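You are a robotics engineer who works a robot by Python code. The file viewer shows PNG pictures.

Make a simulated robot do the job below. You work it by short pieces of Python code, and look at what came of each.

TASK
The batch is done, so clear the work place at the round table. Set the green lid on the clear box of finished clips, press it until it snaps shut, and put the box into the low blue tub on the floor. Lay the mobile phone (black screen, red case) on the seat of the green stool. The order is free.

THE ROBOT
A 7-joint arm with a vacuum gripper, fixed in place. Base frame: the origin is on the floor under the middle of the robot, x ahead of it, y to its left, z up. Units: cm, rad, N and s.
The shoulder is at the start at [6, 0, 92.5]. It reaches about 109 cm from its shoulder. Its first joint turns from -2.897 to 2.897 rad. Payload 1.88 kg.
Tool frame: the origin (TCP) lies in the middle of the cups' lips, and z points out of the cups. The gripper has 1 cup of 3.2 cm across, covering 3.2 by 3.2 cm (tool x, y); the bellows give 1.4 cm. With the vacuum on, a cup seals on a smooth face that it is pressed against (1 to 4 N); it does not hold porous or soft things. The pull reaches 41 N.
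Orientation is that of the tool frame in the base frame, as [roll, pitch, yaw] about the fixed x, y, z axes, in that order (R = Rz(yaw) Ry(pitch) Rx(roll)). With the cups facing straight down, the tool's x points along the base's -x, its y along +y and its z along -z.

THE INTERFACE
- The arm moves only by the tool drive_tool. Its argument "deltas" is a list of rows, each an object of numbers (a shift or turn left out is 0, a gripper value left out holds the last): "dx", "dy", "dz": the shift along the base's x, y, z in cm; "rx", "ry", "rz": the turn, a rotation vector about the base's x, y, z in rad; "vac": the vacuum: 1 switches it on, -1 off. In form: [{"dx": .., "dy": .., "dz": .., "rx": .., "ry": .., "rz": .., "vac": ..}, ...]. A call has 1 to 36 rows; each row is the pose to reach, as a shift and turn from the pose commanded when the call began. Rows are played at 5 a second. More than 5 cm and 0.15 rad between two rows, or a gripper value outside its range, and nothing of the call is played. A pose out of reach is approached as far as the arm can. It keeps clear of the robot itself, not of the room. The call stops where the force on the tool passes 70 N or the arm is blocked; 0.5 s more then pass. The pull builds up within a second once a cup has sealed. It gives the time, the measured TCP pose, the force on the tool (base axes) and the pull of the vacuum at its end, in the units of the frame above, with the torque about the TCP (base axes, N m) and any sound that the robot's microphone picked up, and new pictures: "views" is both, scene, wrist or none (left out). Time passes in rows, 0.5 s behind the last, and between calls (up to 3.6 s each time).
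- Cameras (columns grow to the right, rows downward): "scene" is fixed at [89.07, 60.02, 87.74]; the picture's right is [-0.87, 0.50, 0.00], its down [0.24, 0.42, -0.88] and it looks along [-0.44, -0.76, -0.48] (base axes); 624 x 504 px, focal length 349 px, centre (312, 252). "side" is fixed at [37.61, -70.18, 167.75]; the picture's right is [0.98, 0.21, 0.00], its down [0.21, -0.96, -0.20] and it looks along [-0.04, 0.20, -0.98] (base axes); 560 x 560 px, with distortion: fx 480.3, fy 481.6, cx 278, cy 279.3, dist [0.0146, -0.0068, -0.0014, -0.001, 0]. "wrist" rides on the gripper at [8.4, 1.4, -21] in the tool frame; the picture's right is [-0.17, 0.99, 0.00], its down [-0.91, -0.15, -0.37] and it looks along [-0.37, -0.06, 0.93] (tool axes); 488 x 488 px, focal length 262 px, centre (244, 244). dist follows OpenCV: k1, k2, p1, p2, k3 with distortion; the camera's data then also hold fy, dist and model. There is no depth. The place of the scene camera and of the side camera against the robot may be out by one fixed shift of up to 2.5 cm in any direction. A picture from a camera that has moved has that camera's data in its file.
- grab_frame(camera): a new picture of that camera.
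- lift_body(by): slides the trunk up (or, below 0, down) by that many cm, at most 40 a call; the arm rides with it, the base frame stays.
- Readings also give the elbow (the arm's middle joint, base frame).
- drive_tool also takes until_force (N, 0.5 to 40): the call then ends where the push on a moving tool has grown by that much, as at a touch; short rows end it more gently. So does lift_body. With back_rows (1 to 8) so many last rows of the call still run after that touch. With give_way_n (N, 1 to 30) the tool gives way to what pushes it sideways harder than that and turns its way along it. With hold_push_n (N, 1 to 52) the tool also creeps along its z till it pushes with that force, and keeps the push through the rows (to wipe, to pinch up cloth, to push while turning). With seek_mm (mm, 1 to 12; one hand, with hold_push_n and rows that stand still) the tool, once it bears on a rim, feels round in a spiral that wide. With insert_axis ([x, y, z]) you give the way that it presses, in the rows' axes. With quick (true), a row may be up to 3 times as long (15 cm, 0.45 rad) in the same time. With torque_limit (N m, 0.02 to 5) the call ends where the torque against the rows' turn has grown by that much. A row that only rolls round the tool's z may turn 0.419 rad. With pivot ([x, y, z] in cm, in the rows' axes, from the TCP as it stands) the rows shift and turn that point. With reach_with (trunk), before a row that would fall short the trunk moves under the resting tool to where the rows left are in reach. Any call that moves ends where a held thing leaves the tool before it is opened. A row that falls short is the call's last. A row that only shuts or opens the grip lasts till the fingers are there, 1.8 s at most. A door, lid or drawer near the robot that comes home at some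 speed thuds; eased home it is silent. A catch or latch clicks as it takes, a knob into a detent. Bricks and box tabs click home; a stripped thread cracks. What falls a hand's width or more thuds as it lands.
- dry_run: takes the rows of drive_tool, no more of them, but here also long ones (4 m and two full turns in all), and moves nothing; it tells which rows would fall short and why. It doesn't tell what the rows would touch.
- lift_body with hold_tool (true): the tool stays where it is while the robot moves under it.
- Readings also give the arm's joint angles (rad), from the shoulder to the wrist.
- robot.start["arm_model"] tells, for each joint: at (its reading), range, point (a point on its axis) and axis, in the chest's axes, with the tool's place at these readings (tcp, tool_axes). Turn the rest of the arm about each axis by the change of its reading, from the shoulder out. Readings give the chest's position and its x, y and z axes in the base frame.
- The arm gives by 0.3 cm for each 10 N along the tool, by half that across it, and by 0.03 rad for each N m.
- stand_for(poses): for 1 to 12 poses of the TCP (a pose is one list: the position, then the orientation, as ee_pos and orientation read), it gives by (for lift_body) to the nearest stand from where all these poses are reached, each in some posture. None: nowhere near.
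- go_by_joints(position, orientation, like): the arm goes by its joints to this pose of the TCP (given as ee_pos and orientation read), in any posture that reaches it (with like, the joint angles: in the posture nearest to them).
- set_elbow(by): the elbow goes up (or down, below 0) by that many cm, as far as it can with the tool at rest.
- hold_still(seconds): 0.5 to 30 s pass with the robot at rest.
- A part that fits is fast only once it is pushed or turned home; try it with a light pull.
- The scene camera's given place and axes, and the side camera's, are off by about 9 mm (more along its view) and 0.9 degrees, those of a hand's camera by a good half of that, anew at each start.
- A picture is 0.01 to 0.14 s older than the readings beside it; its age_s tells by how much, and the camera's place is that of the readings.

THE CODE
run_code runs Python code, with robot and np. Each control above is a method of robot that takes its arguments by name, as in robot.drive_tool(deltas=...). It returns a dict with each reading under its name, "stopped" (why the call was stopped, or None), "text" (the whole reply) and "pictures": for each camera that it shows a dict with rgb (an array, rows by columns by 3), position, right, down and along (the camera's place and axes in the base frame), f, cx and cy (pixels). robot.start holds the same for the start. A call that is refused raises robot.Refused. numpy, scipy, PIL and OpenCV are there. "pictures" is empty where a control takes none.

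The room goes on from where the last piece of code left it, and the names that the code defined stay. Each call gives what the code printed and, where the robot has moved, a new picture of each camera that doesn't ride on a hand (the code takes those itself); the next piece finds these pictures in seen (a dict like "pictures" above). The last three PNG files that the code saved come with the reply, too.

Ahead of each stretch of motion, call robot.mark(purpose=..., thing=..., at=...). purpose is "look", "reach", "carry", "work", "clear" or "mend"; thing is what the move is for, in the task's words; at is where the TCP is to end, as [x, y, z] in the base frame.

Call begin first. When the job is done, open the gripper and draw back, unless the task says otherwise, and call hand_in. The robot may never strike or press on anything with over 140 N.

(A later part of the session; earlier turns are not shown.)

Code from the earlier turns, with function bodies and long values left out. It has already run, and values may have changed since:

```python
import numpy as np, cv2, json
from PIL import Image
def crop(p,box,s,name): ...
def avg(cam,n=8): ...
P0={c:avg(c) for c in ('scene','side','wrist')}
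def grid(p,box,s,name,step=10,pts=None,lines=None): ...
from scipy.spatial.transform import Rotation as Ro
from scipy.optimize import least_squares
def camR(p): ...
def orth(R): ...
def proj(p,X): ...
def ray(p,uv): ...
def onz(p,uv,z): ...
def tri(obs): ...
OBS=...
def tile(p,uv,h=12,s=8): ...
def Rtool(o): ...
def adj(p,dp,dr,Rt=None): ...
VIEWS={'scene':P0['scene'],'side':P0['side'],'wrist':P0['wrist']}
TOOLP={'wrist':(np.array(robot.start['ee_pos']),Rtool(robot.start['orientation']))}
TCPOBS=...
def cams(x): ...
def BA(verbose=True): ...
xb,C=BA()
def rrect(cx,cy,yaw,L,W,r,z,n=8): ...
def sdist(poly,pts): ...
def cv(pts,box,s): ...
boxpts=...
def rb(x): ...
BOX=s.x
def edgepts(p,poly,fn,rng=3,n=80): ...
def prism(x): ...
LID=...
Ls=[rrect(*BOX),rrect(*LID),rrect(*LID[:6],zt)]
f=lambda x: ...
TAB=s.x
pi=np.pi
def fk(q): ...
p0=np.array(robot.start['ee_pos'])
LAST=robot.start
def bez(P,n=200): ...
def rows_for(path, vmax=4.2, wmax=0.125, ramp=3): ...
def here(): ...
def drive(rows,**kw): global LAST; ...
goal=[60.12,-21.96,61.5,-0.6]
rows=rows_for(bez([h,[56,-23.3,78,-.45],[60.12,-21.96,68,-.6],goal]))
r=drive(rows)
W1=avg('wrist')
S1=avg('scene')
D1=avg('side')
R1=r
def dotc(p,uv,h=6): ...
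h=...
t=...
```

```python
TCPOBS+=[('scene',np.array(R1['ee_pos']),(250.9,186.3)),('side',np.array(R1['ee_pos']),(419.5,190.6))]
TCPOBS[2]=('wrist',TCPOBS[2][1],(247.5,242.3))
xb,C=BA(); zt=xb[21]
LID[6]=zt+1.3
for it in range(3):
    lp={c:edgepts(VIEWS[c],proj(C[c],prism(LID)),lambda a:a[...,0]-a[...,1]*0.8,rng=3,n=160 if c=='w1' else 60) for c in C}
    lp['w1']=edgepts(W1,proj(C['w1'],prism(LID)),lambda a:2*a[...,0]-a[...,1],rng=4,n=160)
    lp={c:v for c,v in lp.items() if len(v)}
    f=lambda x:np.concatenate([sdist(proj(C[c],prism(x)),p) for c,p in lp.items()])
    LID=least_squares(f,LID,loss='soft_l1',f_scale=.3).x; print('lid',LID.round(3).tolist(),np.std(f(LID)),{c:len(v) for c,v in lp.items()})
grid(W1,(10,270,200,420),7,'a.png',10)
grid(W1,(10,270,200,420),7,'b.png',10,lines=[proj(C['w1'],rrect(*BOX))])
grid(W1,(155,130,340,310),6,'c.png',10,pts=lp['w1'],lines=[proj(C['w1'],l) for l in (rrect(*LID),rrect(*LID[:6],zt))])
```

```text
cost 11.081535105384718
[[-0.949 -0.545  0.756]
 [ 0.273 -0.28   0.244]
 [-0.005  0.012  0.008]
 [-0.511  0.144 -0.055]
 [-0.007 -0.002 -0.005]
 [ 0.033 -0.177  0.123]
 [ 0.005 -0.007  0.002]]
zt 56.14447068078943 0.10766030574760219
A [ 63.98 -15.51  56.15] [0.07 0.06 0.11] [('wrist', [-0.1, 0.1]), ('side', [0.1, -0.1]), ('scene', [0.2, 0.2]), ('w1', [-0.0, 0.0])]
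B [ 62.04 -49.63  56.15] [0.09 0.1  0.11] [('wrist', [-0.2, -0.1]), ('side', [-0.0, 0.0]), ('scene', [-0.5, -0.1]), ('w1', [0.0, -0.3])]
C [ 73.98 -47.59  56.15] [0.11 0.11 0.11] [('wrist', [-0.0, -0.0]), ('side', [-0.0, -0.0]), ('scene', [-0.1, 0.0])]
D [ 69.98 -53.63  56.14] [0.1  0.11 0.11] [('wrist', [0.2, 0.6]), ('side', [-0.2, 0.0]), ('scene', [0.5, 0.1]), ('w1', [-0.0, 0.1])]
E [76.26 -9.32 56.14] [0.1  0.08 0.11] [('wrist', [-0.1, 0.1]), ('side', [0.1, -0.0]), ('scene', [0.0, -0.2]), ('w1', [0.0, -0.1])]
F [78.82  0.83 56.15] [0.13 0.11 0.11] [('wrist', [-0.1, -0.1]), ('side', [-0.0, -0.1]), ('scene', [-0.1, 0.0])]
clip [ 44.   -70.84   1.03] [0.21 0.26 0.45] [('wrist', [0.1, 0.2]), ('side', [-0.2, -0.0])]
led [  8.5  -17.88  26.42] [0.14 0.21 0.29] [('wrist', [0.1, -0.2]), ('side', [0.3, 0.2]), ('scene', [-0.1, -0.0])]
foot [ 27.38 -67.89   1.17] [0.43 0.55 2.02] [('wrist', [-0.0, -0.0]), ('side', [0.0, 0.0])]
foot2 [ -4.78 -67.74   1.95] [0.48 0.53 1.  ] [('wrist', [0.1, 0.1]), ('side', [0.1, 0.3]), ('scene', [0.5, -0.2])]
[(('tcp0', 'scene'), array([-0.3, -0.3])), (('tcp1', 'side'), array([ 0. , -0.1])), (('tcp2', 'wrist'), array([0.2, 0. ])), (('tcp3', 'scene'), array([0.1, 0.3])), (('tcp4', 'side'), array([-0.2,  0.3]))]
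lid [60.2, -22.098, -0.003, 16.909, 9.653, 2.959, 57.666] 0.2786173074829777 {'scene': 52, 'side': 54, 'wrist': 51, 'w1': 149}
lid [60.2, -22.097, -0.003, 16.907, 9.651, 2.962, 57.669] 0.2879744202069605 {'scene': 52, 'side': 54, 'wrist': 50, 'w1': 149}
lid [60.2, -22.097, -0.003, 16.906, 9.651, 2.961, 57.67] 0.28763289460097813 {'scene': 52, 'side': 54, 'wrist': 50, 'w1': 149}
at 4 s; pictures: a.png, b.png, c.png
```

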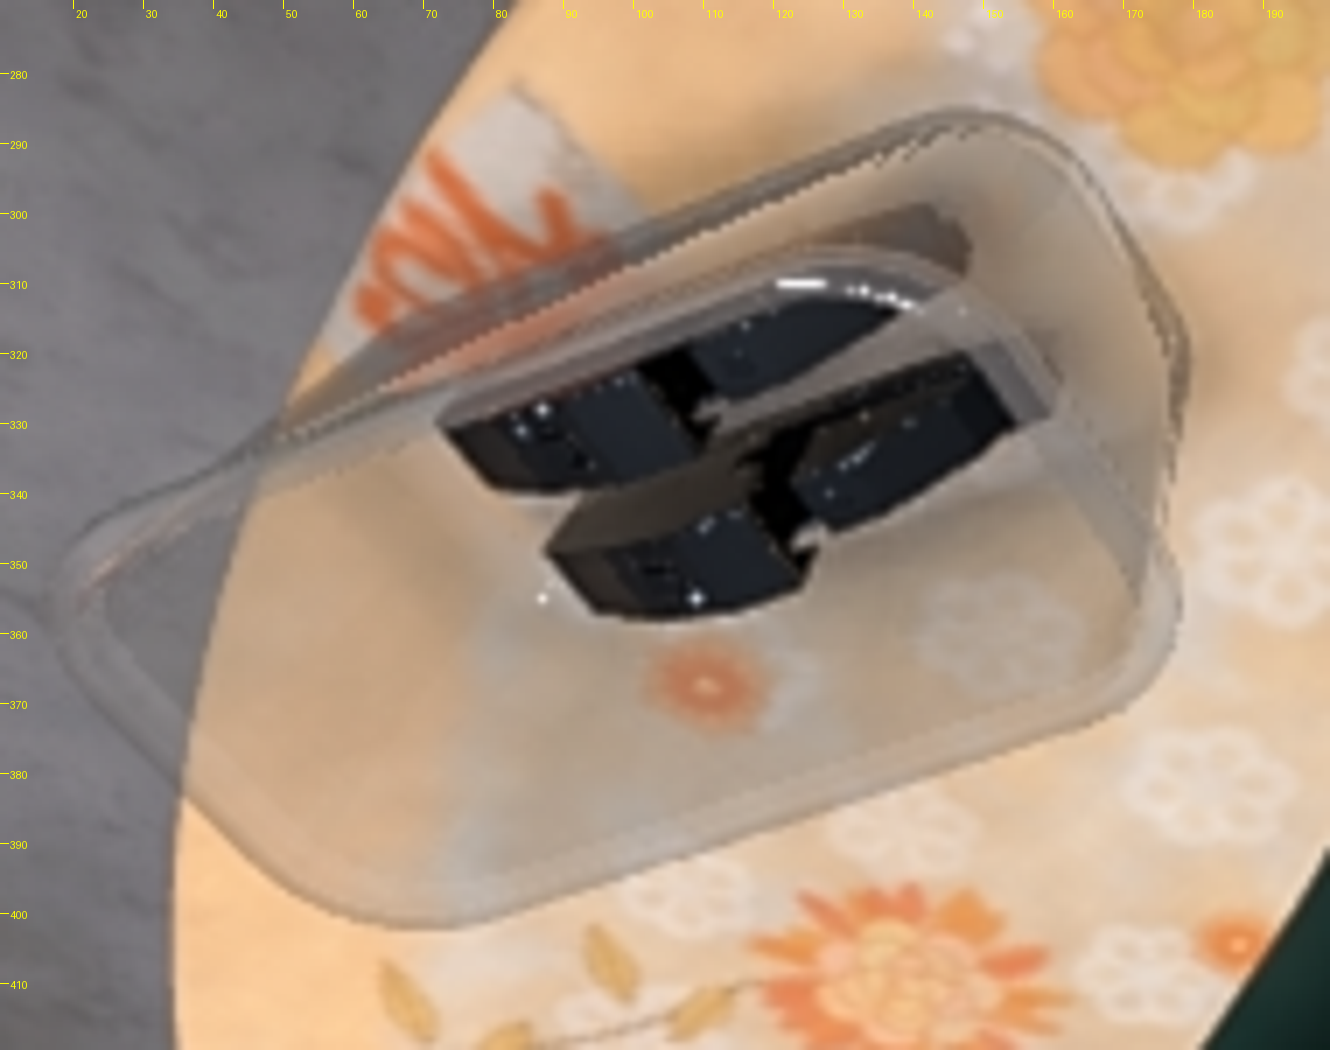

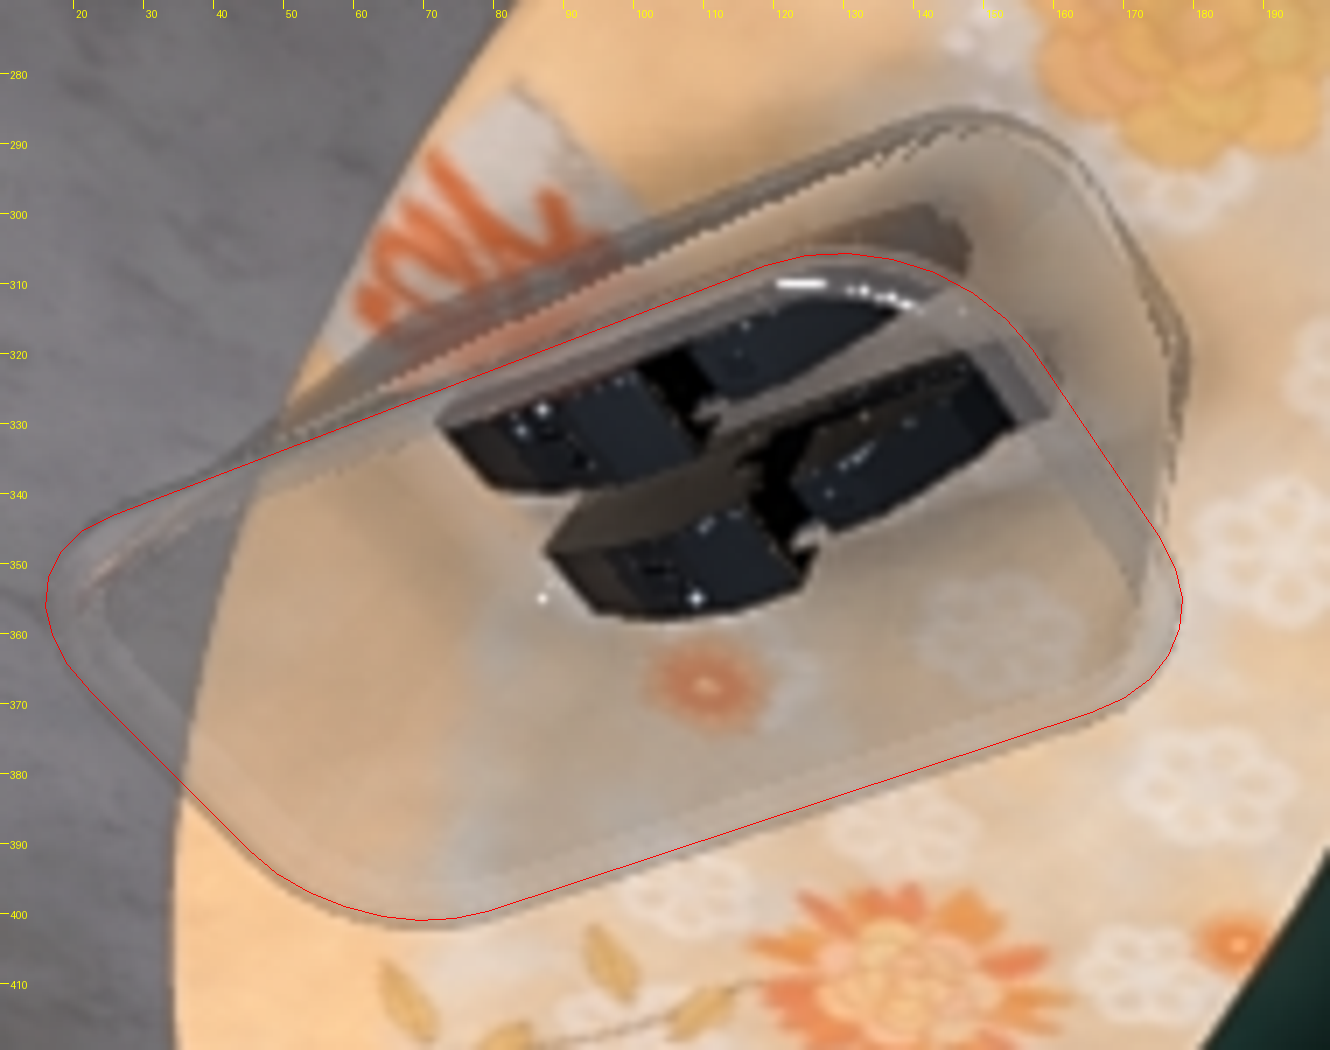

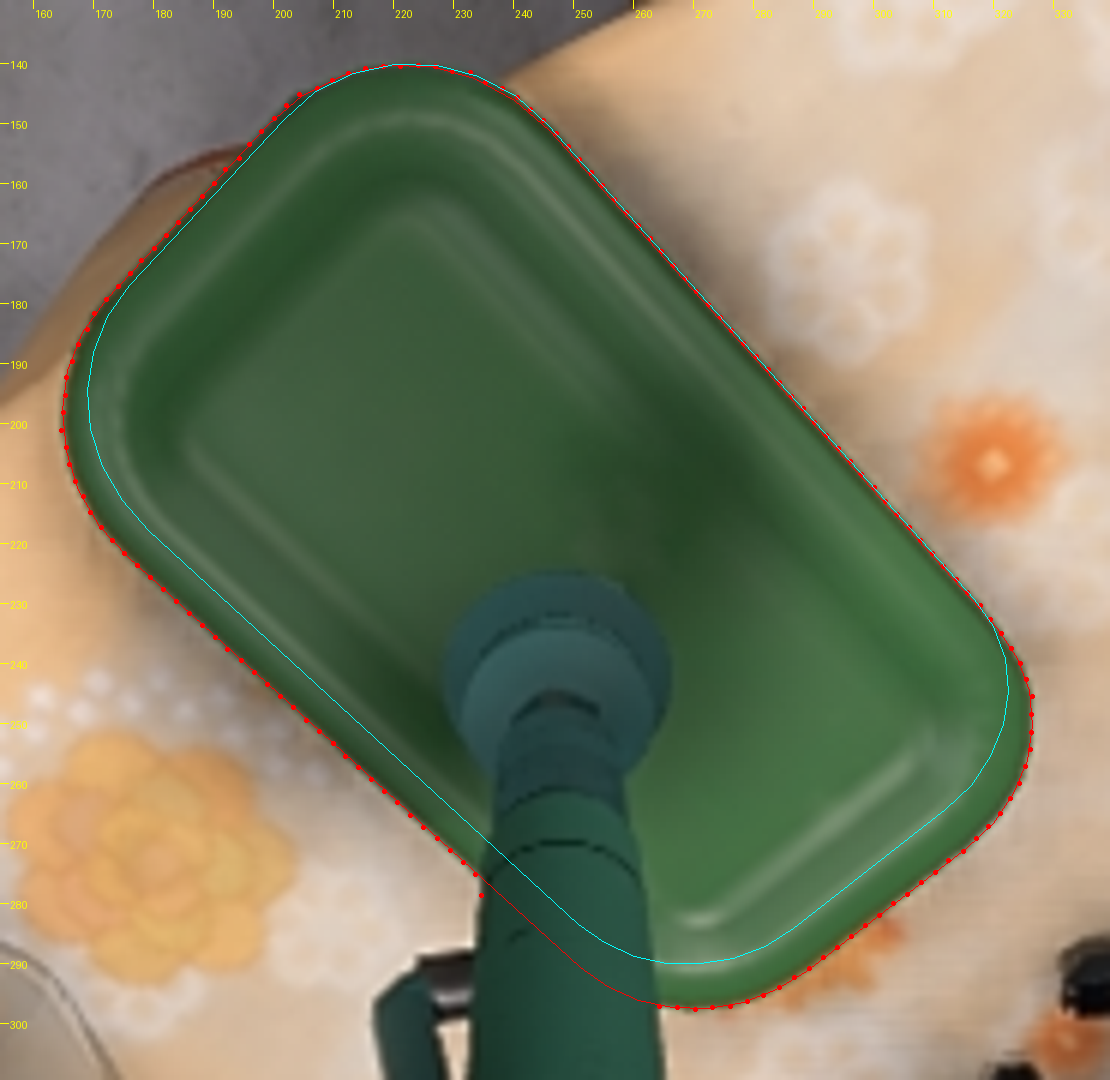

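```python
boxpts['w1']=cv([(100,519),(160,489),(400,394),(560,333),(700,281),(830,243),(920,260),(1000,306),(1060,385),(1168,555),(1183,610),(1165,668),(1120,712),(1000,755),(850,803),(700,852),(560,900),(430,931),(330,912),(250,860),(190,803),(110,720),(58,650),(48,590)],(10,270),7)
boxpts['side']=np.delete(boxpts['side'],[6,7,8,9,10],0)
def rb(x): return np.concatenate([sdist(proj(C[c],np.vstack([rrect(*x),rrect(*x[:6],x[6]-.2)])),p) for c,p in boxpts.items()])
s=least_squares(rb,BOX,loss='soft_l1',f_scale=.4); BOX=s.x; print('box',BOX.round(3),rb(BOX).round(1))
robot.mark(purpose='reach',thing='green lid',at=[60.2,-22.1,57.0])
h=here(); dx,dy=60.2-h[0],-22.1-h[1]
rows=[dict(dx=dx*min(1,(i+1)/4),dy=dy*min(1,(i+1)/4),dz=-z,vac=1) for i,z in enumerate([.5,1,1.5,2,2.5,3,3.4,3.7,4.0,4.25,4.5,4.75,5.0,5.25,5.5,5.75])]
r=drive(rows,until_force=4)
```

```text
box [ 58.486 -42.217   1.212  16.296   9.061   2.669  62.065] [-0.5 -0.5 -0.7 -0.8 -0.9 -0.5 -1.4 -0.9 -0.1  0.   0.  -0.  -0.1 -0.5
 -0.6  0.1  0.1 -0.3 -0.1 -0.1  0.1 -0.  -0.   0.1 -0.   0.  -0.3 -0.2
  0.   0.2  0.1 -0.3 -0.7 -0.6 -0.1  0.4  0.6  0.4  0.1  0.4  0.2  0.3
  0.  -0.6  0.   0.1  0.4  0.3  0.  -0.1  0.1  0.2  0.5  0.4  0.6  0.2
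 -0.3 -0.4]
t: 6.7
ee_pos: [60.36, -22.02, 57.24]
orientation: [3.141, 0.0, 2.543]
contact_force: [-0.3, -0.1, 0.3]
torque: [-0.03, 0.01, -0.02]
pull: 40.9
joint angles: [0.384, 0.553, 0.6, 1.257, -0.222, 0.85, -0.01]
elbow: [33.9, -11.44, 113.67]
joints allow a turn about the tool's z of: [2.967, -2.967]
trunk travel left (down, up): [-36.8, 22.2]
chest position: [0.01, 0.01, 92.43]
chest axes: [[1.0, 0.0, 0.0006], [0.0, 1.0, -0.0003], [-0.0006, 0.0003, 1.0]]
stopped in row 13: the force on the tool changed by as much as was asked; the commanded pose now lies on the row's line, as far along as the tool got
at 7 s; pictures: scene, side
```

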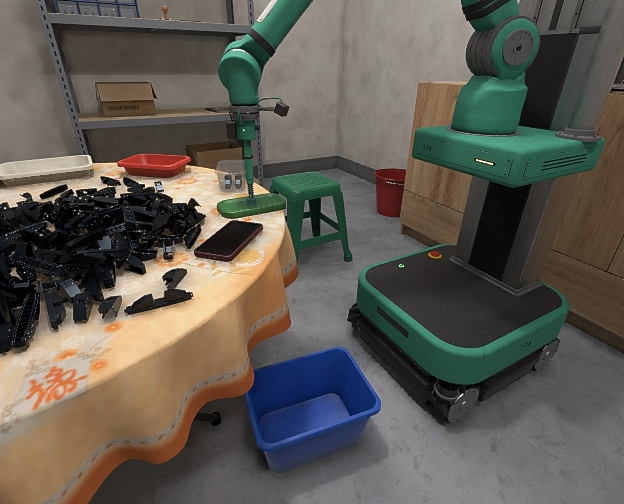

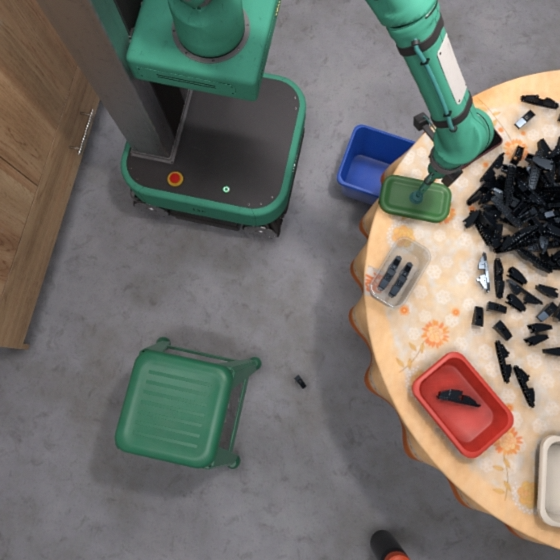

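```python
def wcam(p,r): return adj(p,xb[15:18],xb[18:21],Rtool(r['orientation']))
R2=r; W2=avg('wrist'); c2=wcam(W2,R2)
def lidm(x):  # cx,cy,yaw,zbottom
    return np.vstack([rrect(x[0],x[1],x[2],*LID[3:6],x[3]),rrect(x[0],x[1],x[2],*LID[3:6],x[3]+LID[6]-zt)])
def fitlid(views,x):
    for it in range(3):
        E=[edgepts(p,proj(c,lidm(x)),lambda a:2*a[...,0]-a[...,1],rng=g,n=n) for p,c,g,n in views]
        f=lambda x:np.concatenate([sdist(proj(v[1],lidm(x)),e) for v,e in zip(views,E) if len(e)])
        x=least_squares(f,x,loss='soft_l1',f_scale=.3).x
    print('lid',x.round(3),np.std(f(x)),[len(e) for e in E]); return x
L2=fitlid([(W2,c2,4,160)],np.r_[LID[:3],zt])
off=L2[:2]-np.array(R2['ee_pos'][:2]); dpsi=BOX[2]-L2[2]
rot=lambda a:np.array([[np.cos(a),-np.sin(a)],[np.sin(a),np.cos(a)]])
g=BOX[:2]-rot(dpsi)@off; print(off,dpsi,g)
c0=np.array([60.34,-21.98,57.24,-0.6])
goal=np.r_[g,65.0,-0.6+dpsi]
path=bez([c0,c0+[0,0,9,0],[60,-25,70,-.35],[g[0],g[1],69,goal[3]],goal])
rows=rows_for(path,vmax=3.5); print(len(rows),robot.dry_run(deltas=rows)['text'])
print(np.array([[a['dx'],a['dy'],a['dz'],a['rz']] for a in rows]).round(1))
if np.linalg.norm(off)<0.5:
    robot.mark(purpose='carry',thing='green lid',at=[g[0],g[1],62.2])
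    R3=drive(rows); CM=goal.copy()
    W3=avg('wrist'); S3=avg('scene'); D3=avg('side'); c3=wcam(W3,R3)
    L3=fitlid([(W3,c3,4,160)],np.r_[BOX[:3],63.9])
    Ls=[rrect(*BOX),rrect(*L3[:3],*LID[3:6],L3[3])]
    grid(W3,(130,110,370,370),4,'a.png',20,lines=[proj(c3,l) for l in Ls])
    grid(S3,(200,130,270,200),12,'b.png',5,lines=[proj(C['scene'],l) for l in Ls])
    grid(D3,(355,215,455,320),8,'c.png',5,lines=[proj(C['side'],l) for l in Ls])
```

```text
lid [ 6.0272e+01 -2.2083e+01 -3.0000e-03  5.6100e+01] 0.41606031072296273 [148]
[-0.08823661 -0.06309829] 1.2155273070057622 [ 58.45791857 -42.11282038]
14 every row is in reach
[[ -0.   -0.    0.7   0. ]
 [ -0.   -0.1   2.5   0. ]
 [ -0.1  -0.8   5.4   0.1]
 [ -0.3  -2.5   8.1   0.2]
 [ -0.4  -4.5   9.4   0.3]
 [ -0.6  -6.5  10.2   0.4]
 [ -0.8  -8.5  10.7   0.5]
 [ -1.  -10.6  10.9   0.7]
 [ -1.2 -12.7  10.9   0.8]
 [ -1.4 -14.8  10.6   0.9]
 [ -1.6 -16.9  10.2   1. ]
 [ -1.8 -18.8   9.4   1.1]
 [ -1.9 -20.    8.4   1.2]
 [ -1.9 -20.1   7.8   1.2]]
t: 11.2
ee_pos: [58.77, -42.0, 64.9]
orientation: [-3.141, -0.004, -2.524]
contact_force: [0.2, -0.1, -0.5]
torque: [-0.01, 0.02, -0.03]
pull: 40.8
joint angles: [0.672, 0.754, 0.339, 1.042, -0.328, 1.182, -1.609]
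elbow: [31.86, -20.57, 112.61]
joints allow a turn about the tool's z of: [4.538, -1.396]
trunk travel left (down, up): [-36.8, 22.2]
chest position: [0.01, 0.01, 92.44]
chest axes: [[1.0, 0.0, 0.0005], [0.0, 1.0, -0.0003], [-0.0005, 0.0003, 1.0]]
lid [ 58.64  -42.068   1.211  63.754] 0.31150593456186787 [147]
at 11 s; pictures: scene, side, a.png, b.png, c.png
```

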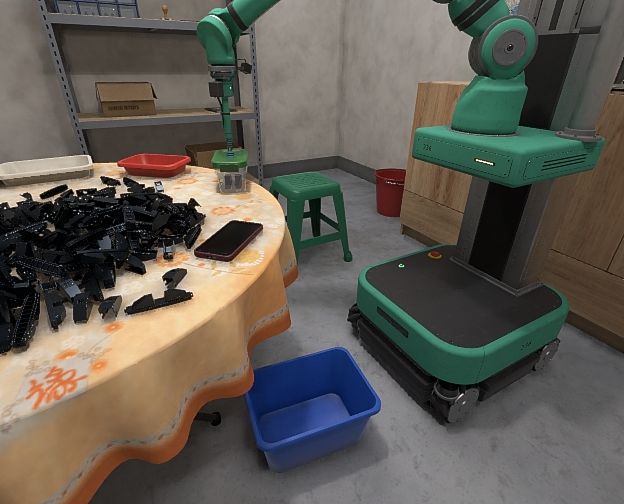

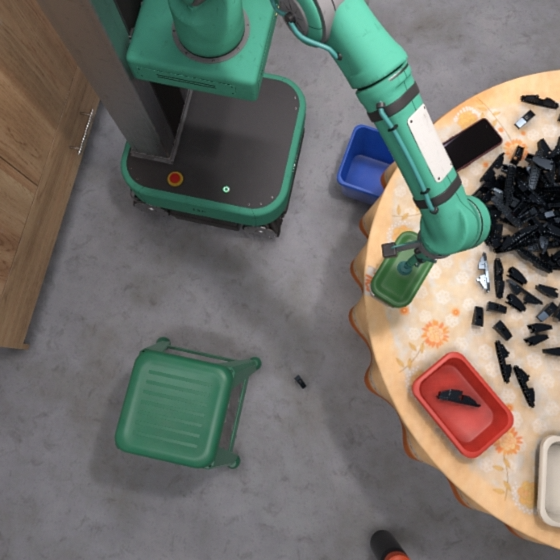

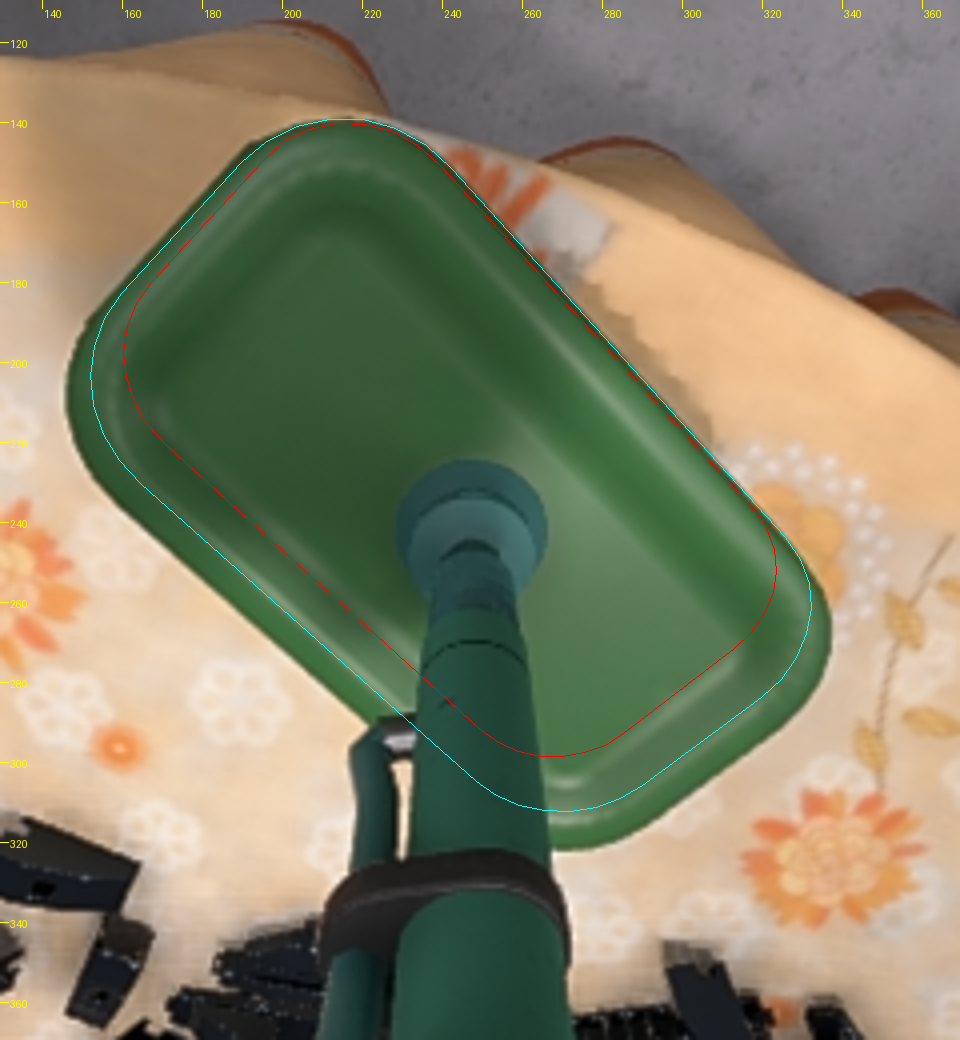

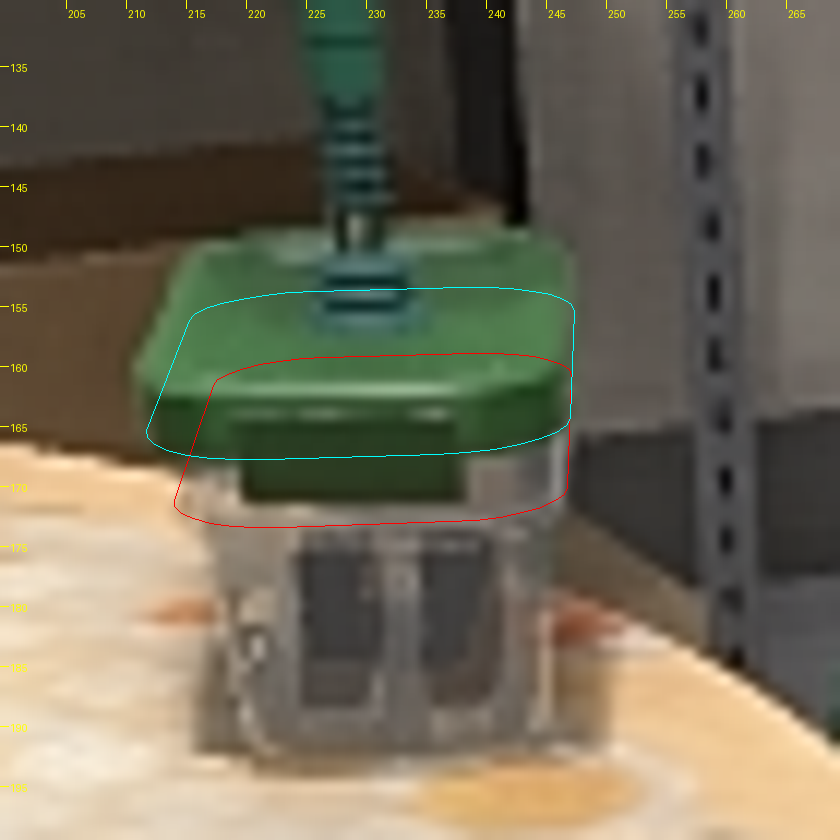

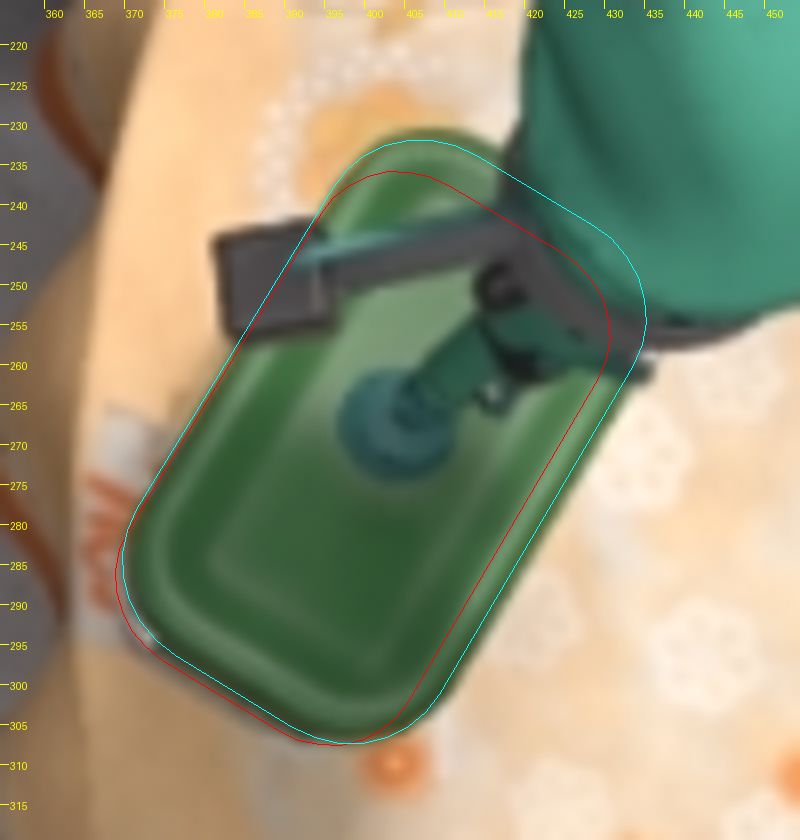

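```python
VIEWS['w3']=W3; TOOLP['w3']=(np.array(R3['ee_pos']),Rtool(R3['orientation']))
VIEWS['w2']=W2; TOOLP['w2']=(np.array(R2['ee_pos']),Rtool(R2['orientation']))
print(proj(c3,[[73.98,-47.59,56.15],[69.98,-53.63,56.14]]))
OBS['C']['w3']=dotc(W3,(159,296),9); OBS['D']['w3']=(337.3,324); print(OBS['C']['w3'])
for k,X,hh in [('A',[63.98,-15.51,56.15],14),('B',[62.04,-49.63,56.15],8),('E',[76.26,-9.32,56.14],8)]:
    u=proj(c2,X)[0]; OBS[k]['w2']=dotc(W2,u,hh); print(k,u,OBS[k]['w2'])
xb,C=BA(); zt0=zt; zt=xb[21]; LID[6]+=zt-zt0
BOX=least_squares(rb,BOX,loss='soft_l1',f_scale=.4).x; print(BOX.round(3))
L3=fitlid([(W3,C['w3'],4,160)],L3); fitlid([(W3,C['w3'],4,160),(S3,C['scene'],2,60),(D3,C['side'],2,80)],L3);fitlid([(S3,C['scene'],2,60),(D3,C['side'],2,80)],L3)
print(W3['position'],np.array(R3['ee_pos'])+Rtool(R3['orientation'])@(Rtool(robot.start['orientation']).T@(P0['wrist']['position']-robot.start['ee_pos'])))
```

```text
[[158.76654366 296.4220541 ]
 [123.02094831 254.0347399 ]]
(np.float64(159.41), np.float64(296.65))
A [329.6872419 217.4695803] (np.float64(330.27), np.float64(217.53))
B [ 89.93926273 395.85738365] (np.float64(90.78), np.float64(395.87))
E [461.82050612 264.39361862] (np.float64(462.22), np.float64(264.4))
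cost 50343.79608481726
[[-5.1370e+00 -1.7910e+00 -5.6410e+00]
 [-7.6870e+00 -1.2332e+01  5.8680e+00]
 [-7.0000e-03  3.9000e-02  4.4000e-02]
 [ 6.4030e+00  1.1885e+01 -7.2780e+00]
 [-1.8000e-02  1.5000e-02  4.6000e-02]
 [ 1.6290e+00 -4.6250e+00  1.6240e+00]
 [-7.4000e-02 -1.0000e-02 -8.7000e-02]]
zt 62.50374457547884 0.07447523997425269
A [ 57.64 -16.71  62.44] [0.05 0.05 0.08] [('wrist', [-6.6, 2.0]), ('side', [-1.8, 6.7]), ('scene', [-0.6, -3.4]), ('w1', [-3.6, -3.2]), ('w2', [5.8, -0.0])]
B [ 58.45 -40.83  61.24] [0.05 0.06 0.08] [('wrist', [20.4, 1.0]), ('side', [5.0, -8.8]), ('scene', [-2.3, 6.9]), ('w1', [-1.8, -1.8]), ('w2', [-9.2, 12.1])]
C [ 67.74 -46.26  62.1 ] [0.05 0.04 0.08] [('wrist', [-19.6, 4.6]), ('side', [-3.3, 28.2]), ('scene', [-6.6, -5.6]), ('w3', [24.0, 8.1])]
D [ 61.59 -38.28  64.76] [0.03 0.04 0.07] [('wrist', [41.2, -5.9]), ('side', [-2.4, -44.0]), ('scene', [14.9, -3.1]), ('w1', [2.4, -6.4]), ('w3', [-47.5, -17.8])]
E [ 67.07 -11.13  61.99] [0.07 0.05 0.08] [('wrist', [-11.1, -3.3]), ('side', [-3.6, 6.6]), ('scene', [2.3, -3.6]), ('w1', [-4.4, -2.3]), ('w2', [10.3, 2.8])]
F [69.46 -0.5  62.51] [0.09 0.09 0.08] [('wrist', [-5.3, -1.3]), ('side', [3.1, -4.3]), ('scene', [1.2, -0.0])]
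clip [ 43.96 -62.02   5.69] [0.14 0.2  0.48] [('wrist', [1.2, -2.4]), ('side', [1.4, 1.5])]
led [ 10.86 -19.97  38.87] [0.11 0.15 0.23] [('wrist', [1.2, 4.3]), ('side', [-5.3, 0.2]), ('scene', [1.6, -1.1])]
foot [ 29.17 -59.79  11.17] [0.36 0.47 2.27] [('wrist', [-0.3, -1.2]), ('side', [1.2, 0.1])]
foot2 [  3.37 -60.37  18.86] [0.37 0.4  0.83] [('wrist', [-2.1, -2.0]), ('side', [2.3, -1.7]), ('scene', [-2.0, 1.9])]
[(('tcp0', 'scene'), array([-7.1,  2.2])), (('tcp1', 'side'), array([ 3. , 16.5])), (('tcp2', 'wrist'), array([27.6, 21.4])), (('tcp3', 'scene'), array([-23.8,  25.5])), (('tcp4', 'side'), array([16.4, 22.7]))]
[ 54.366 -38.078   1.25   16.16    6.247   1.489  66.389]
lid [ 58.793 -42.227   1.27   63.19 ] 1.302481107577255 [41]
lid [ 58.677 -42.552   1.283  63.113] 1.279780040597706 [43, 20, 0]
lid [ 58.801 -40.968   1.34   63.842] 1.0037517081884098 [20, 10]
[ 50.97 -45.63  85.98] [ 51.24467601 -45.70078039  85.89303273]
at 11 s; pictures: none, as the robot has not moved
```

```python
del OBS['D']['w3']
Rt0=Rtool(robot.start['orientation']); camT=Rt0.T@(P0['wrist']['position']-robot.start['ee_pos']); camRt=orth(camR(P0['wrist']))@Rt0
def toolfrom(p):
    Rt=orth(camR(p)).T@camRt; return p['position']-Rt@camT,Rt
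W3b=avg('wrist'); S3=avg('scene'); D3=avg('side')
for w in (W1,W2,W3,W3b):
    a,b=toolfrom(w); print(a.round(2),Ro.from_matrix(b).as_euler('xyz').round(4))
W3=W3b; VIEWS['w3']=W3; OBS['C']['w3']=dotc(W3,(159,296),9); print(OBS['C']['w3'])
xb,C=BA(); zt=xb[21]; LID[6]=zt+1.525
BOX=least_squares(rb,[58.486,-42.217,1.212,16.296,9.061,2.669,62.065],loss='soft_l1',f_scale=.4).x; print(BOX.round(3))
L3=fitlid([(W3,C['w3'],4,160)],np.array([58.64,-42.068,1.211,63.754])); fitlid([(W3,C['w3'],4,160),(S3,C['scene'],2,60),(D3,C['side'],2,80)],L3);fitlid([(S3,C['scene'],2,60),(D3,C['side'],2,80)],L3)
```

```text
[ 59.98 -22.12  61.74] [ 3.1403 -0.      2.5438]
[ 60.36 -21.96  57.36] [ 3.1415e+00 -5.0000e-04  2.5444e+00]
[ 58.57 -41.94  65.01] [-3.1386e+00 -1.6000e-03 -2.5244e+00]
[ 58.57 -41.94  65.01] [-3.1386e+00 -1.6000e-03 -2.5244e+00]
(np.float64(159.4), np.float64(296.64))
cost 13.79071878373965
[[-0.923 -0.591  0.713]
 [ 0.315 -0.248  0.256]
 [-0.005  0.012  0.007]
 [-0.545  0.1   -0.078]
 [-0.006 -0.002 -0.005]
 [ 0.074 -0.215  0.092]
 [ 0.004 -0.008  0.002]]
zt 56.16321157128858 0.09925889645124662
A [ 63.98 -15.48  56.17] [0.06 0.05 0.1 ] [('wrist', [-0.1, 0.1]), ('side', [0.1, -0.1]), ('scene', [0.2, 0.1]), ('w1', [0.2, 0.1]), ('w2', [-0.2, -0.1])]
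B [ 62.05 -49.58  56.17] [0.08 0.08 0.1 ] [('wrist', [-0.1, -0.1]), ('side', [0.1, -0.0]), ('scene', [-0.5, -0.1]), ('w1', [0.4, -0.3]), ('w2', [-0.4, 0.0])]
C [ 73.96 -47.53  56.16] [0.07 0.06 0.1 ] [('wrist', [0.1, -0.1]), ('side', [-0.0, -0.1]), ('scene', [-0.0, 0.0]), ('w3', [-0.1, -0.0])]
D [ 69.96 -53.6   56.16] [0.09 0.09 0.1 ] [('wrist', [0.1, 0.6]), ('side', [-0.2, 0.1]), ('scene', [0.5, 0.1]), ('w1', [0.0, 0.1])]
E [76.29 -9.28 56.16] [0.1  0.07 0.1 ] [('wrist', [-0.1, 0.1]), ('side', [0.1, -0.0]), ('scene', [-0.0, -0.2]), ('w1', [0.2, -0.1]), ('w2', [-0.2, -0.0])]
F [78.84  0.89 56.17] [0.12 0.1  0.1 ] [('wrist', [-0.2, -0.1]), ('side', [-0.0, -0.1]), ('scene', [-0.1, 0.1])]
clip [ 44.01 -70.72   1.04] [0.17 0.23 0.44] [('wrist', [0.1, 0.2]), ('side', [-0.2, 0.0])]
led [  8.51 -17.81  26.48] [0.13 0.19 0.28] [('wrist', [0.1, -0.2]), ('side', [0.2, 0.2]), ('scene', [-0.0, -0.0])]
foot [ 27.39 -67.77   1.19] [0.41 0.54 2.01] [('wrist', [-0.0, -0.0]), ('side', [0.0, 0.0])]
foot2 [ -4.73 -67.6    2.05] [0.46 0.51 0.99] [('wrist', [0.1, 0.0]), ('side', [0.2, 0.2]), ('scene', [0.5, -0.1])]
[(('tcp0', 'scene'), array([-0.3, -0.2])), (('tcp1', 'side'), array([-0. , -0.1])), (('tcp2', 'wrist'), array([0.3, 0.2])), (('tcp3', 'scene'), array([0.1, 0.3])), (('tcp4', 'side'), array([-0.3,  0.4]))]
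[ 58.459 -42.191   1.212  16.277   9.061   2.676  62.092]
lid [ 58.62  -42.092   1.211  63.789] 0.3028371954193526 [147]
lid [ 58.624 -42.093   1.211  63.777] 0.48246774338051385 [147, 39, 61]
lid [ 58.703 -42.067   1.213  63.425] 0.6051900175585492 [46, 61]
at 11 s; pictures: none, as the robot has not moved
```

```python
robot.mark(purpose='carry',thing='green lid',at=[58.6,-42.1,62.3])
dx,dy=-0.18,-0.10
zs=[.3,.6,.95,1.3,1.6,1.9,2.15,2.4,2.6,2.8,3.0,3.2,3.4,3.6,3.8]
rows=[dict(dx=dx*min(1,(i+1)/2),dy=dy*min(1,(i+1)/2),dz=-z) for i,z in enumerate(zs)]
R4=drive(rows,until_force=6)
def look(R,x):
    W=avg('wrist');S=avg('scene');D=avg('side');c=wcam(W,R)
    L=fitlid([(W,c,4,160)],np.r_[x[:3],R['ee_pos'][2]-1.1])
    Ls=[rrect(*BOX),rrect(*L[:3],*LID[3:6],L[3])]
    grid(W,(130,110,370,370),4,'a.png',20,lines=[proj(c,l) for l in Ls])
    grid(S,(200,130,270,200),12,'b.png',5)
    grid(D,(355,215,455,320),8,'c.png',5,lines=[proj(C['side'],l) for l in Ls])
    return L,W,S,D
L4,W4,S4,D4=look(R4,BOX)
```

```text
t: 13.6
ee_pos: [58.4, -42.17, 62.91]
orientation: [3.14, 0.005, -2.528]
contact_force: [0.9, -0.4, 0.2]
torque: [0.02, -0.02, 0.0]
pull: 39.9
joint angles: [0.681, 0.768, 0.356, 1.044, -0.304, 1.141, -1.609]
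elbow: [32.0, -21.28, 111.66]
joints allow a turn about the tool's z of: [4.538, -1.396]
trunk travel left (down, up): [-36.8, 22.2]
chest position: [0.01, 0.01, 92.43]
chest axes: [[1.0, 0.0, 0.0006], [0.0, 1.0, -0.0003], [-0.0006, 0.0003, 1.0]]
stopped in row 9: the force on the tool changed by as much as was asked; the commanded pose now lies on the row's line, as far along as the tool got
lid [ 58.491 -42.435   1.204  61.948] 0.5416039371653122 [148]
at 14 s; pictures: scene, side, a.png, b.png, c.png
```

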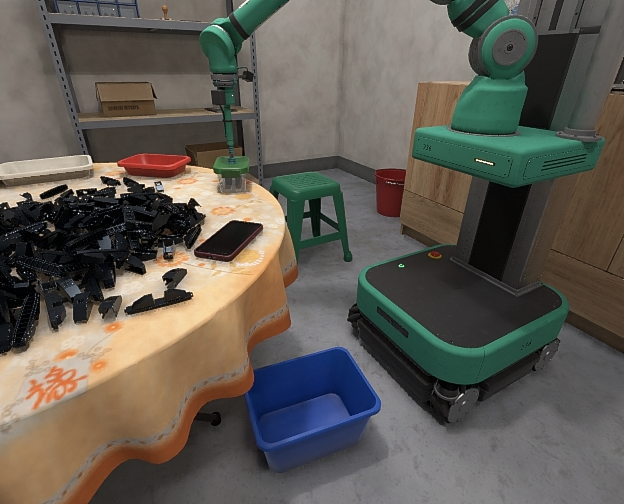

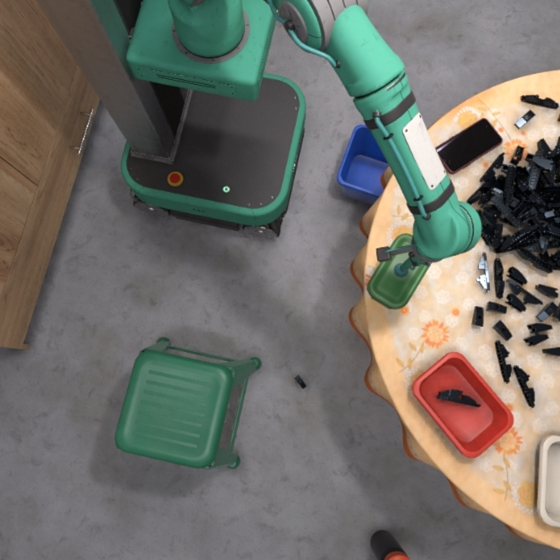

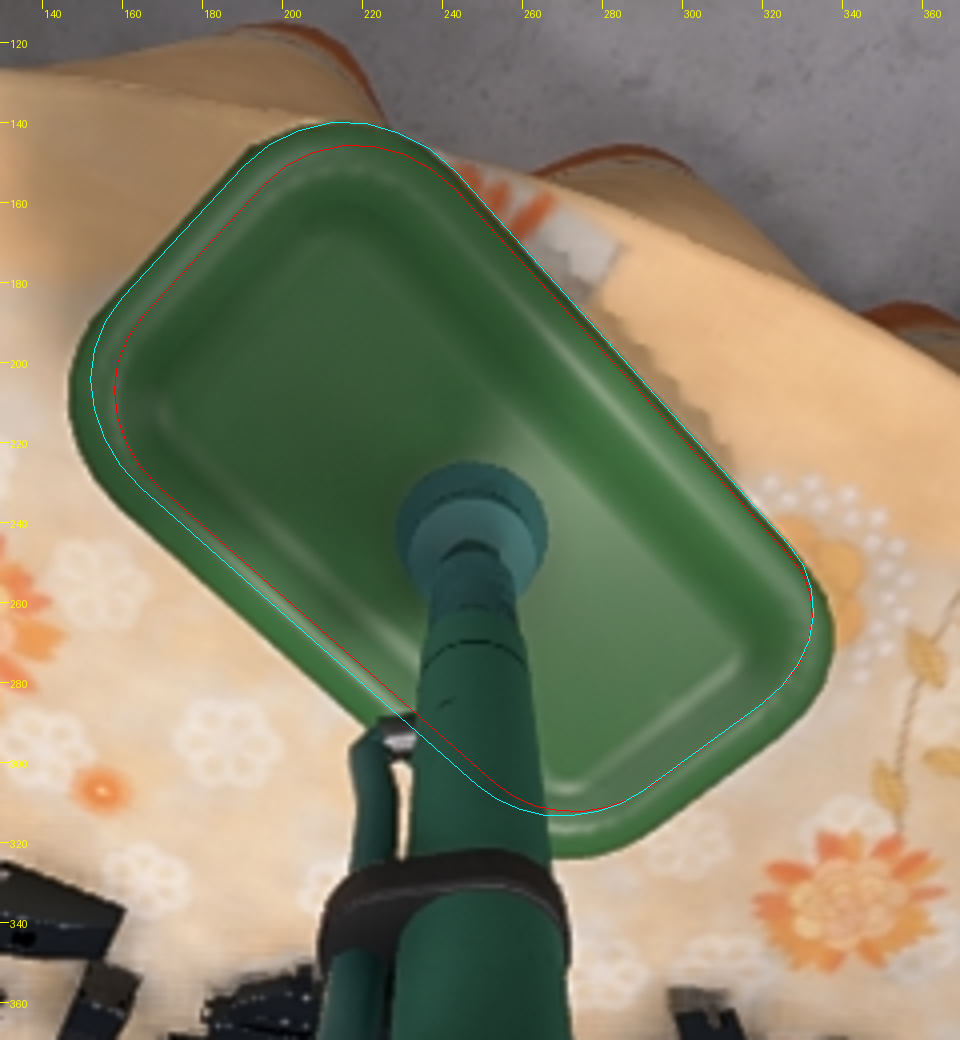

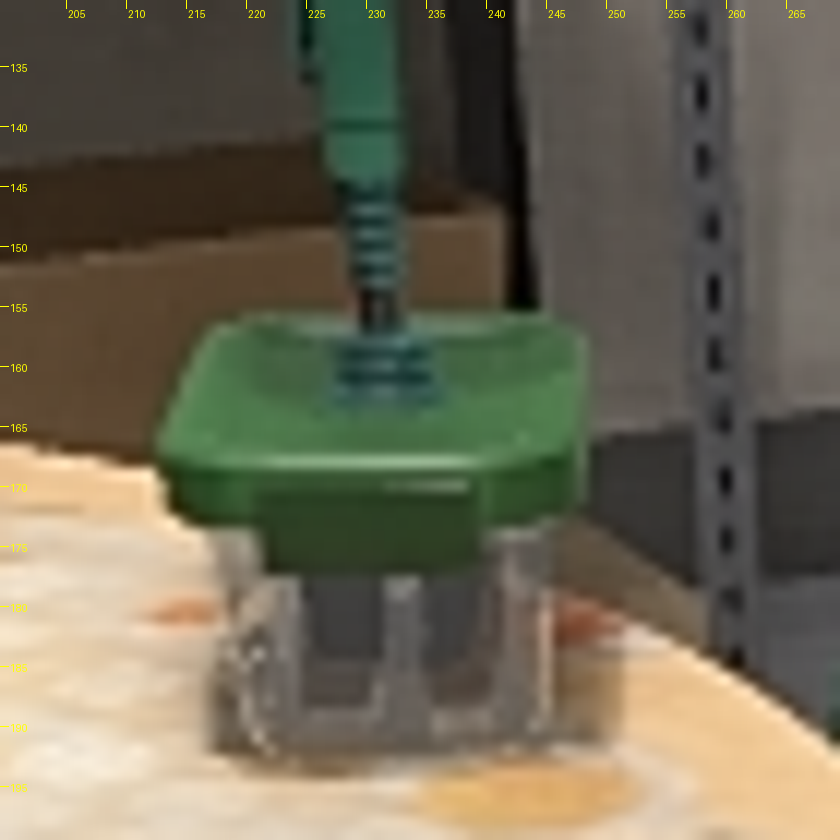

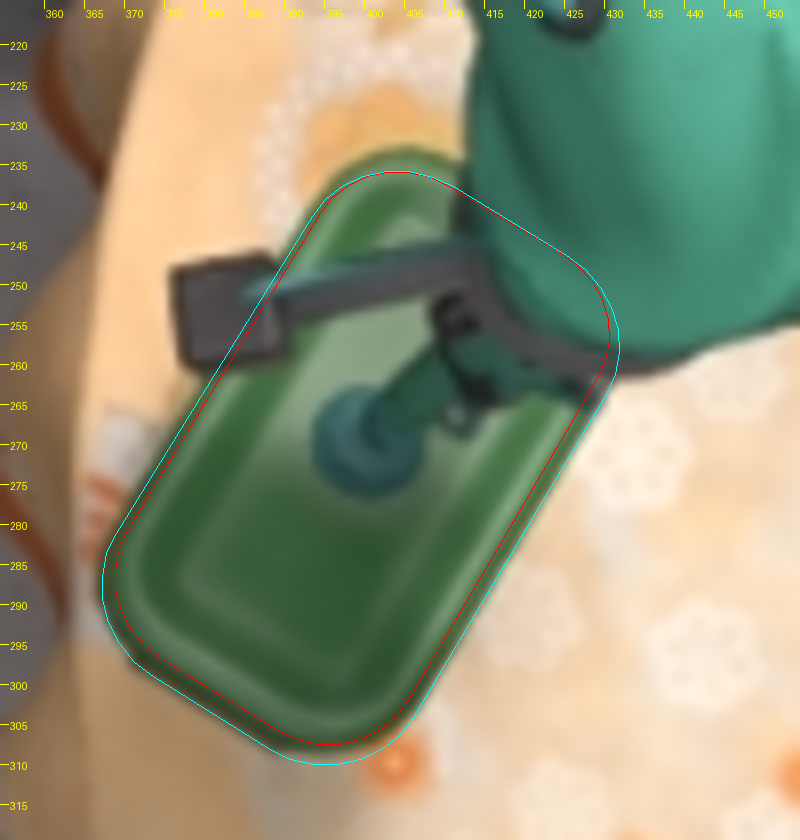

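```python
def lid6(x):
    P=np.vstack([rrect(0,0,0,*LID[3:6],-1.1),rrect(0,0,0,*LID[3:6],.42)])
    return P@Ro.from_euler('xyz',[x[4],x[5],x[2]]).as_matrix().T+[x[0],x[1],x[3]]
def fit6(views,x):
    for it in range(3):
        E=[edgepts(p,proj(c,lid6(x)),lambda a:2*a[...,0]-a[...,1],rng=g,n=n) for p,c,g,n in views]
        f=lambda x:np.concatenate([sdist(proj(v[1],lid6(x)),e) for v,e in zip(views,E) if len(e)])
        x=least_squares(f,x,loss='soft_l1',f_scale=.3).x
    print('lid',x.round(3).tolist(),np.std(f(x)).round(2),[len(e) for e in E]); return x
for R,W,S,D in((R3,W3,S3,D3),(R4,W4,S4,D4)):
    x=np.r_[BOX[:3],R['ee_pos'][2],0,0]
    fit6([(W,wcam(W,R),4,160)],x); fit6([(W,wcam(W,R),4,160),(S,C['scene'],2,60),(D,C['side'],2,80)],x)
    print(proj(wcam(W,R),[73.96,-47.53,56.16]),dotc(W,proj(wcam(W,R),[73.96,-47.53,56.16])[0],9))
```

```text
lid [58.611, -42.075, 1.209, 64.899, -0.01, 0.005] 0.28 [147]
lid [58.615, -42.083, 1.21, 64.883, -0.009, 0.003] 0.48 [147, 40, 61]
[[159.31105717 296.59445253]] (np.float64(159.4), np.float64(296.64))
lid [58.466, -42.459, 1.207, 62.957, -0.032, -0.022] 0.39 [148]
lid [58.454, -42.447, 1.207, 62.947, -0.042, -0.021] 0.62 [148, 37, 61]
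[[157.74291803 307.10380316]] (np.float64(155.06), np.float64(307.32))
at 14 s; pictures: none, as the robot has not moved
```

```python
for R,W,S,D in((R3,W3,S3,D3),(R4,W4,S4,D4)):
    x=np.r_[BOX[:3],R['ee_pos'][2],0,0]
    fit6([(S,C['scene'],2,60),(D,C['side'],2,80)],x)
    a,b=toolfrom(W); print(a.round(2),Ro.from_matrix(b).as_euler('xyz').round(4),R['ee_pos'],R['orientation'])
fit6([(P0['scene'],C['scene'],2,60),(P0['side'],C['side'],2,80)],np.r_[LID[:3],57.25,0,0])
# pose of W4 from the cloth, against W3
g3=cv2.cvtColor(W3['rgb'],cv2.COLOR_RGB2GRAY); 
def clothpose(W,R):
    c=wcam(W,R); a=W3['rgb'][...,2]; b=W['rgb'][...,2]
    pts=cv2.goodFeaturesToTrack(a,400,.003,7)[:,0]; X=np.array([onz(C['w3'],u,zt) for u in pts])
    ok=(np.hypot(X[:,0]-TAB[0],X[:,1]-TAB[1])<57)
    m=cv2.erode(((W3['rgb'][...,0]>170)&(W3['rgb'][...,1]>100)).astype(np.uint8),np.ones((21,21)))
    ok&=m[pts[:,1].astype(int),pts[:,0].astype(int)]>0; X=X[ok]; pts=pts[ok]
    H,_=cv2.findHomography(pts,proj(c,X)); aw=cv2.warpPerspective(a,H,(488,488)); p0=proj(c,X).astype(np.float32)
    q,st,_=cv2.calcOpticalFlowPyrLK(aw,np.ascontiguousarray(b),p0,None,winSize=(15,15),maxLevel=1)
    f=lambda x:np.r_[((proj(adj(c,x[:3],x[3:]),X)-q)[st[:,0]>0]).ravel(),x[:3]*.5,x[3:]*20]
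    s=least_squares(f,np.zeros(6),loss='soft_l1',f_scale=.3); print(len(X),s.x.round(4),np.median(np.abs(s.fun)))
    return adj(c,s.x[:3],s.x[3:])
c4=clothpose(W4,R4); x=np.r_[BOX[:3],62.9,0,0]
fit6([(W4,c4,4,160)],x); fit6([(W4,c4,4,160),(S4,C['scene'],2,60),(D4,C['side'],2,80)],x)
im=np.hstack([P0['scene']['rgb'][150:200,205:255],S4['rgb'][150:200,205:255]]); Image.fromarray(im).resize((1400,700),Image.BICUBIC).save('a.png')
```

```text
lid [58.73, -42.082, 1.213, 64.465, 0.035, -0.023] 0.55 [44, 61]
[ 58.57 -41.94  65.01] [-3.1386e+00 -1.6000e-03 -2.5244e+00] [58.77, -42.0, 64.9] [-3.141, -0.004, -2.524]
lid [58.409, -42.203, 1.207, 62.638, -0.028, -0.061] 0.52 [48, 61]
[ 58.38 -42.37  63.03] [-3.1373  0.0065 -2.527 ] [58.4, -42.17, 62.91] [3.14, 0.005, -2.528]
lid [60.208, -22.003, -0.005, 57.205, -0.007, 0.002] 0.29 [59, 78]
54 [-1.629e-01  2.468e-01  5.800e-03  1.300e-03  1.000e-04  1.200e-03] 0.061394885319856485
lid [58.297, -42.176, 1.208, 62.967, -0.031, -0.023] 0.39 [148]
lid [58.308, -42.189, 1.209, 62.943, -0.027, -0.027] 0.53 [148, 40, 60]
at 14 s; pictures: a.png
```

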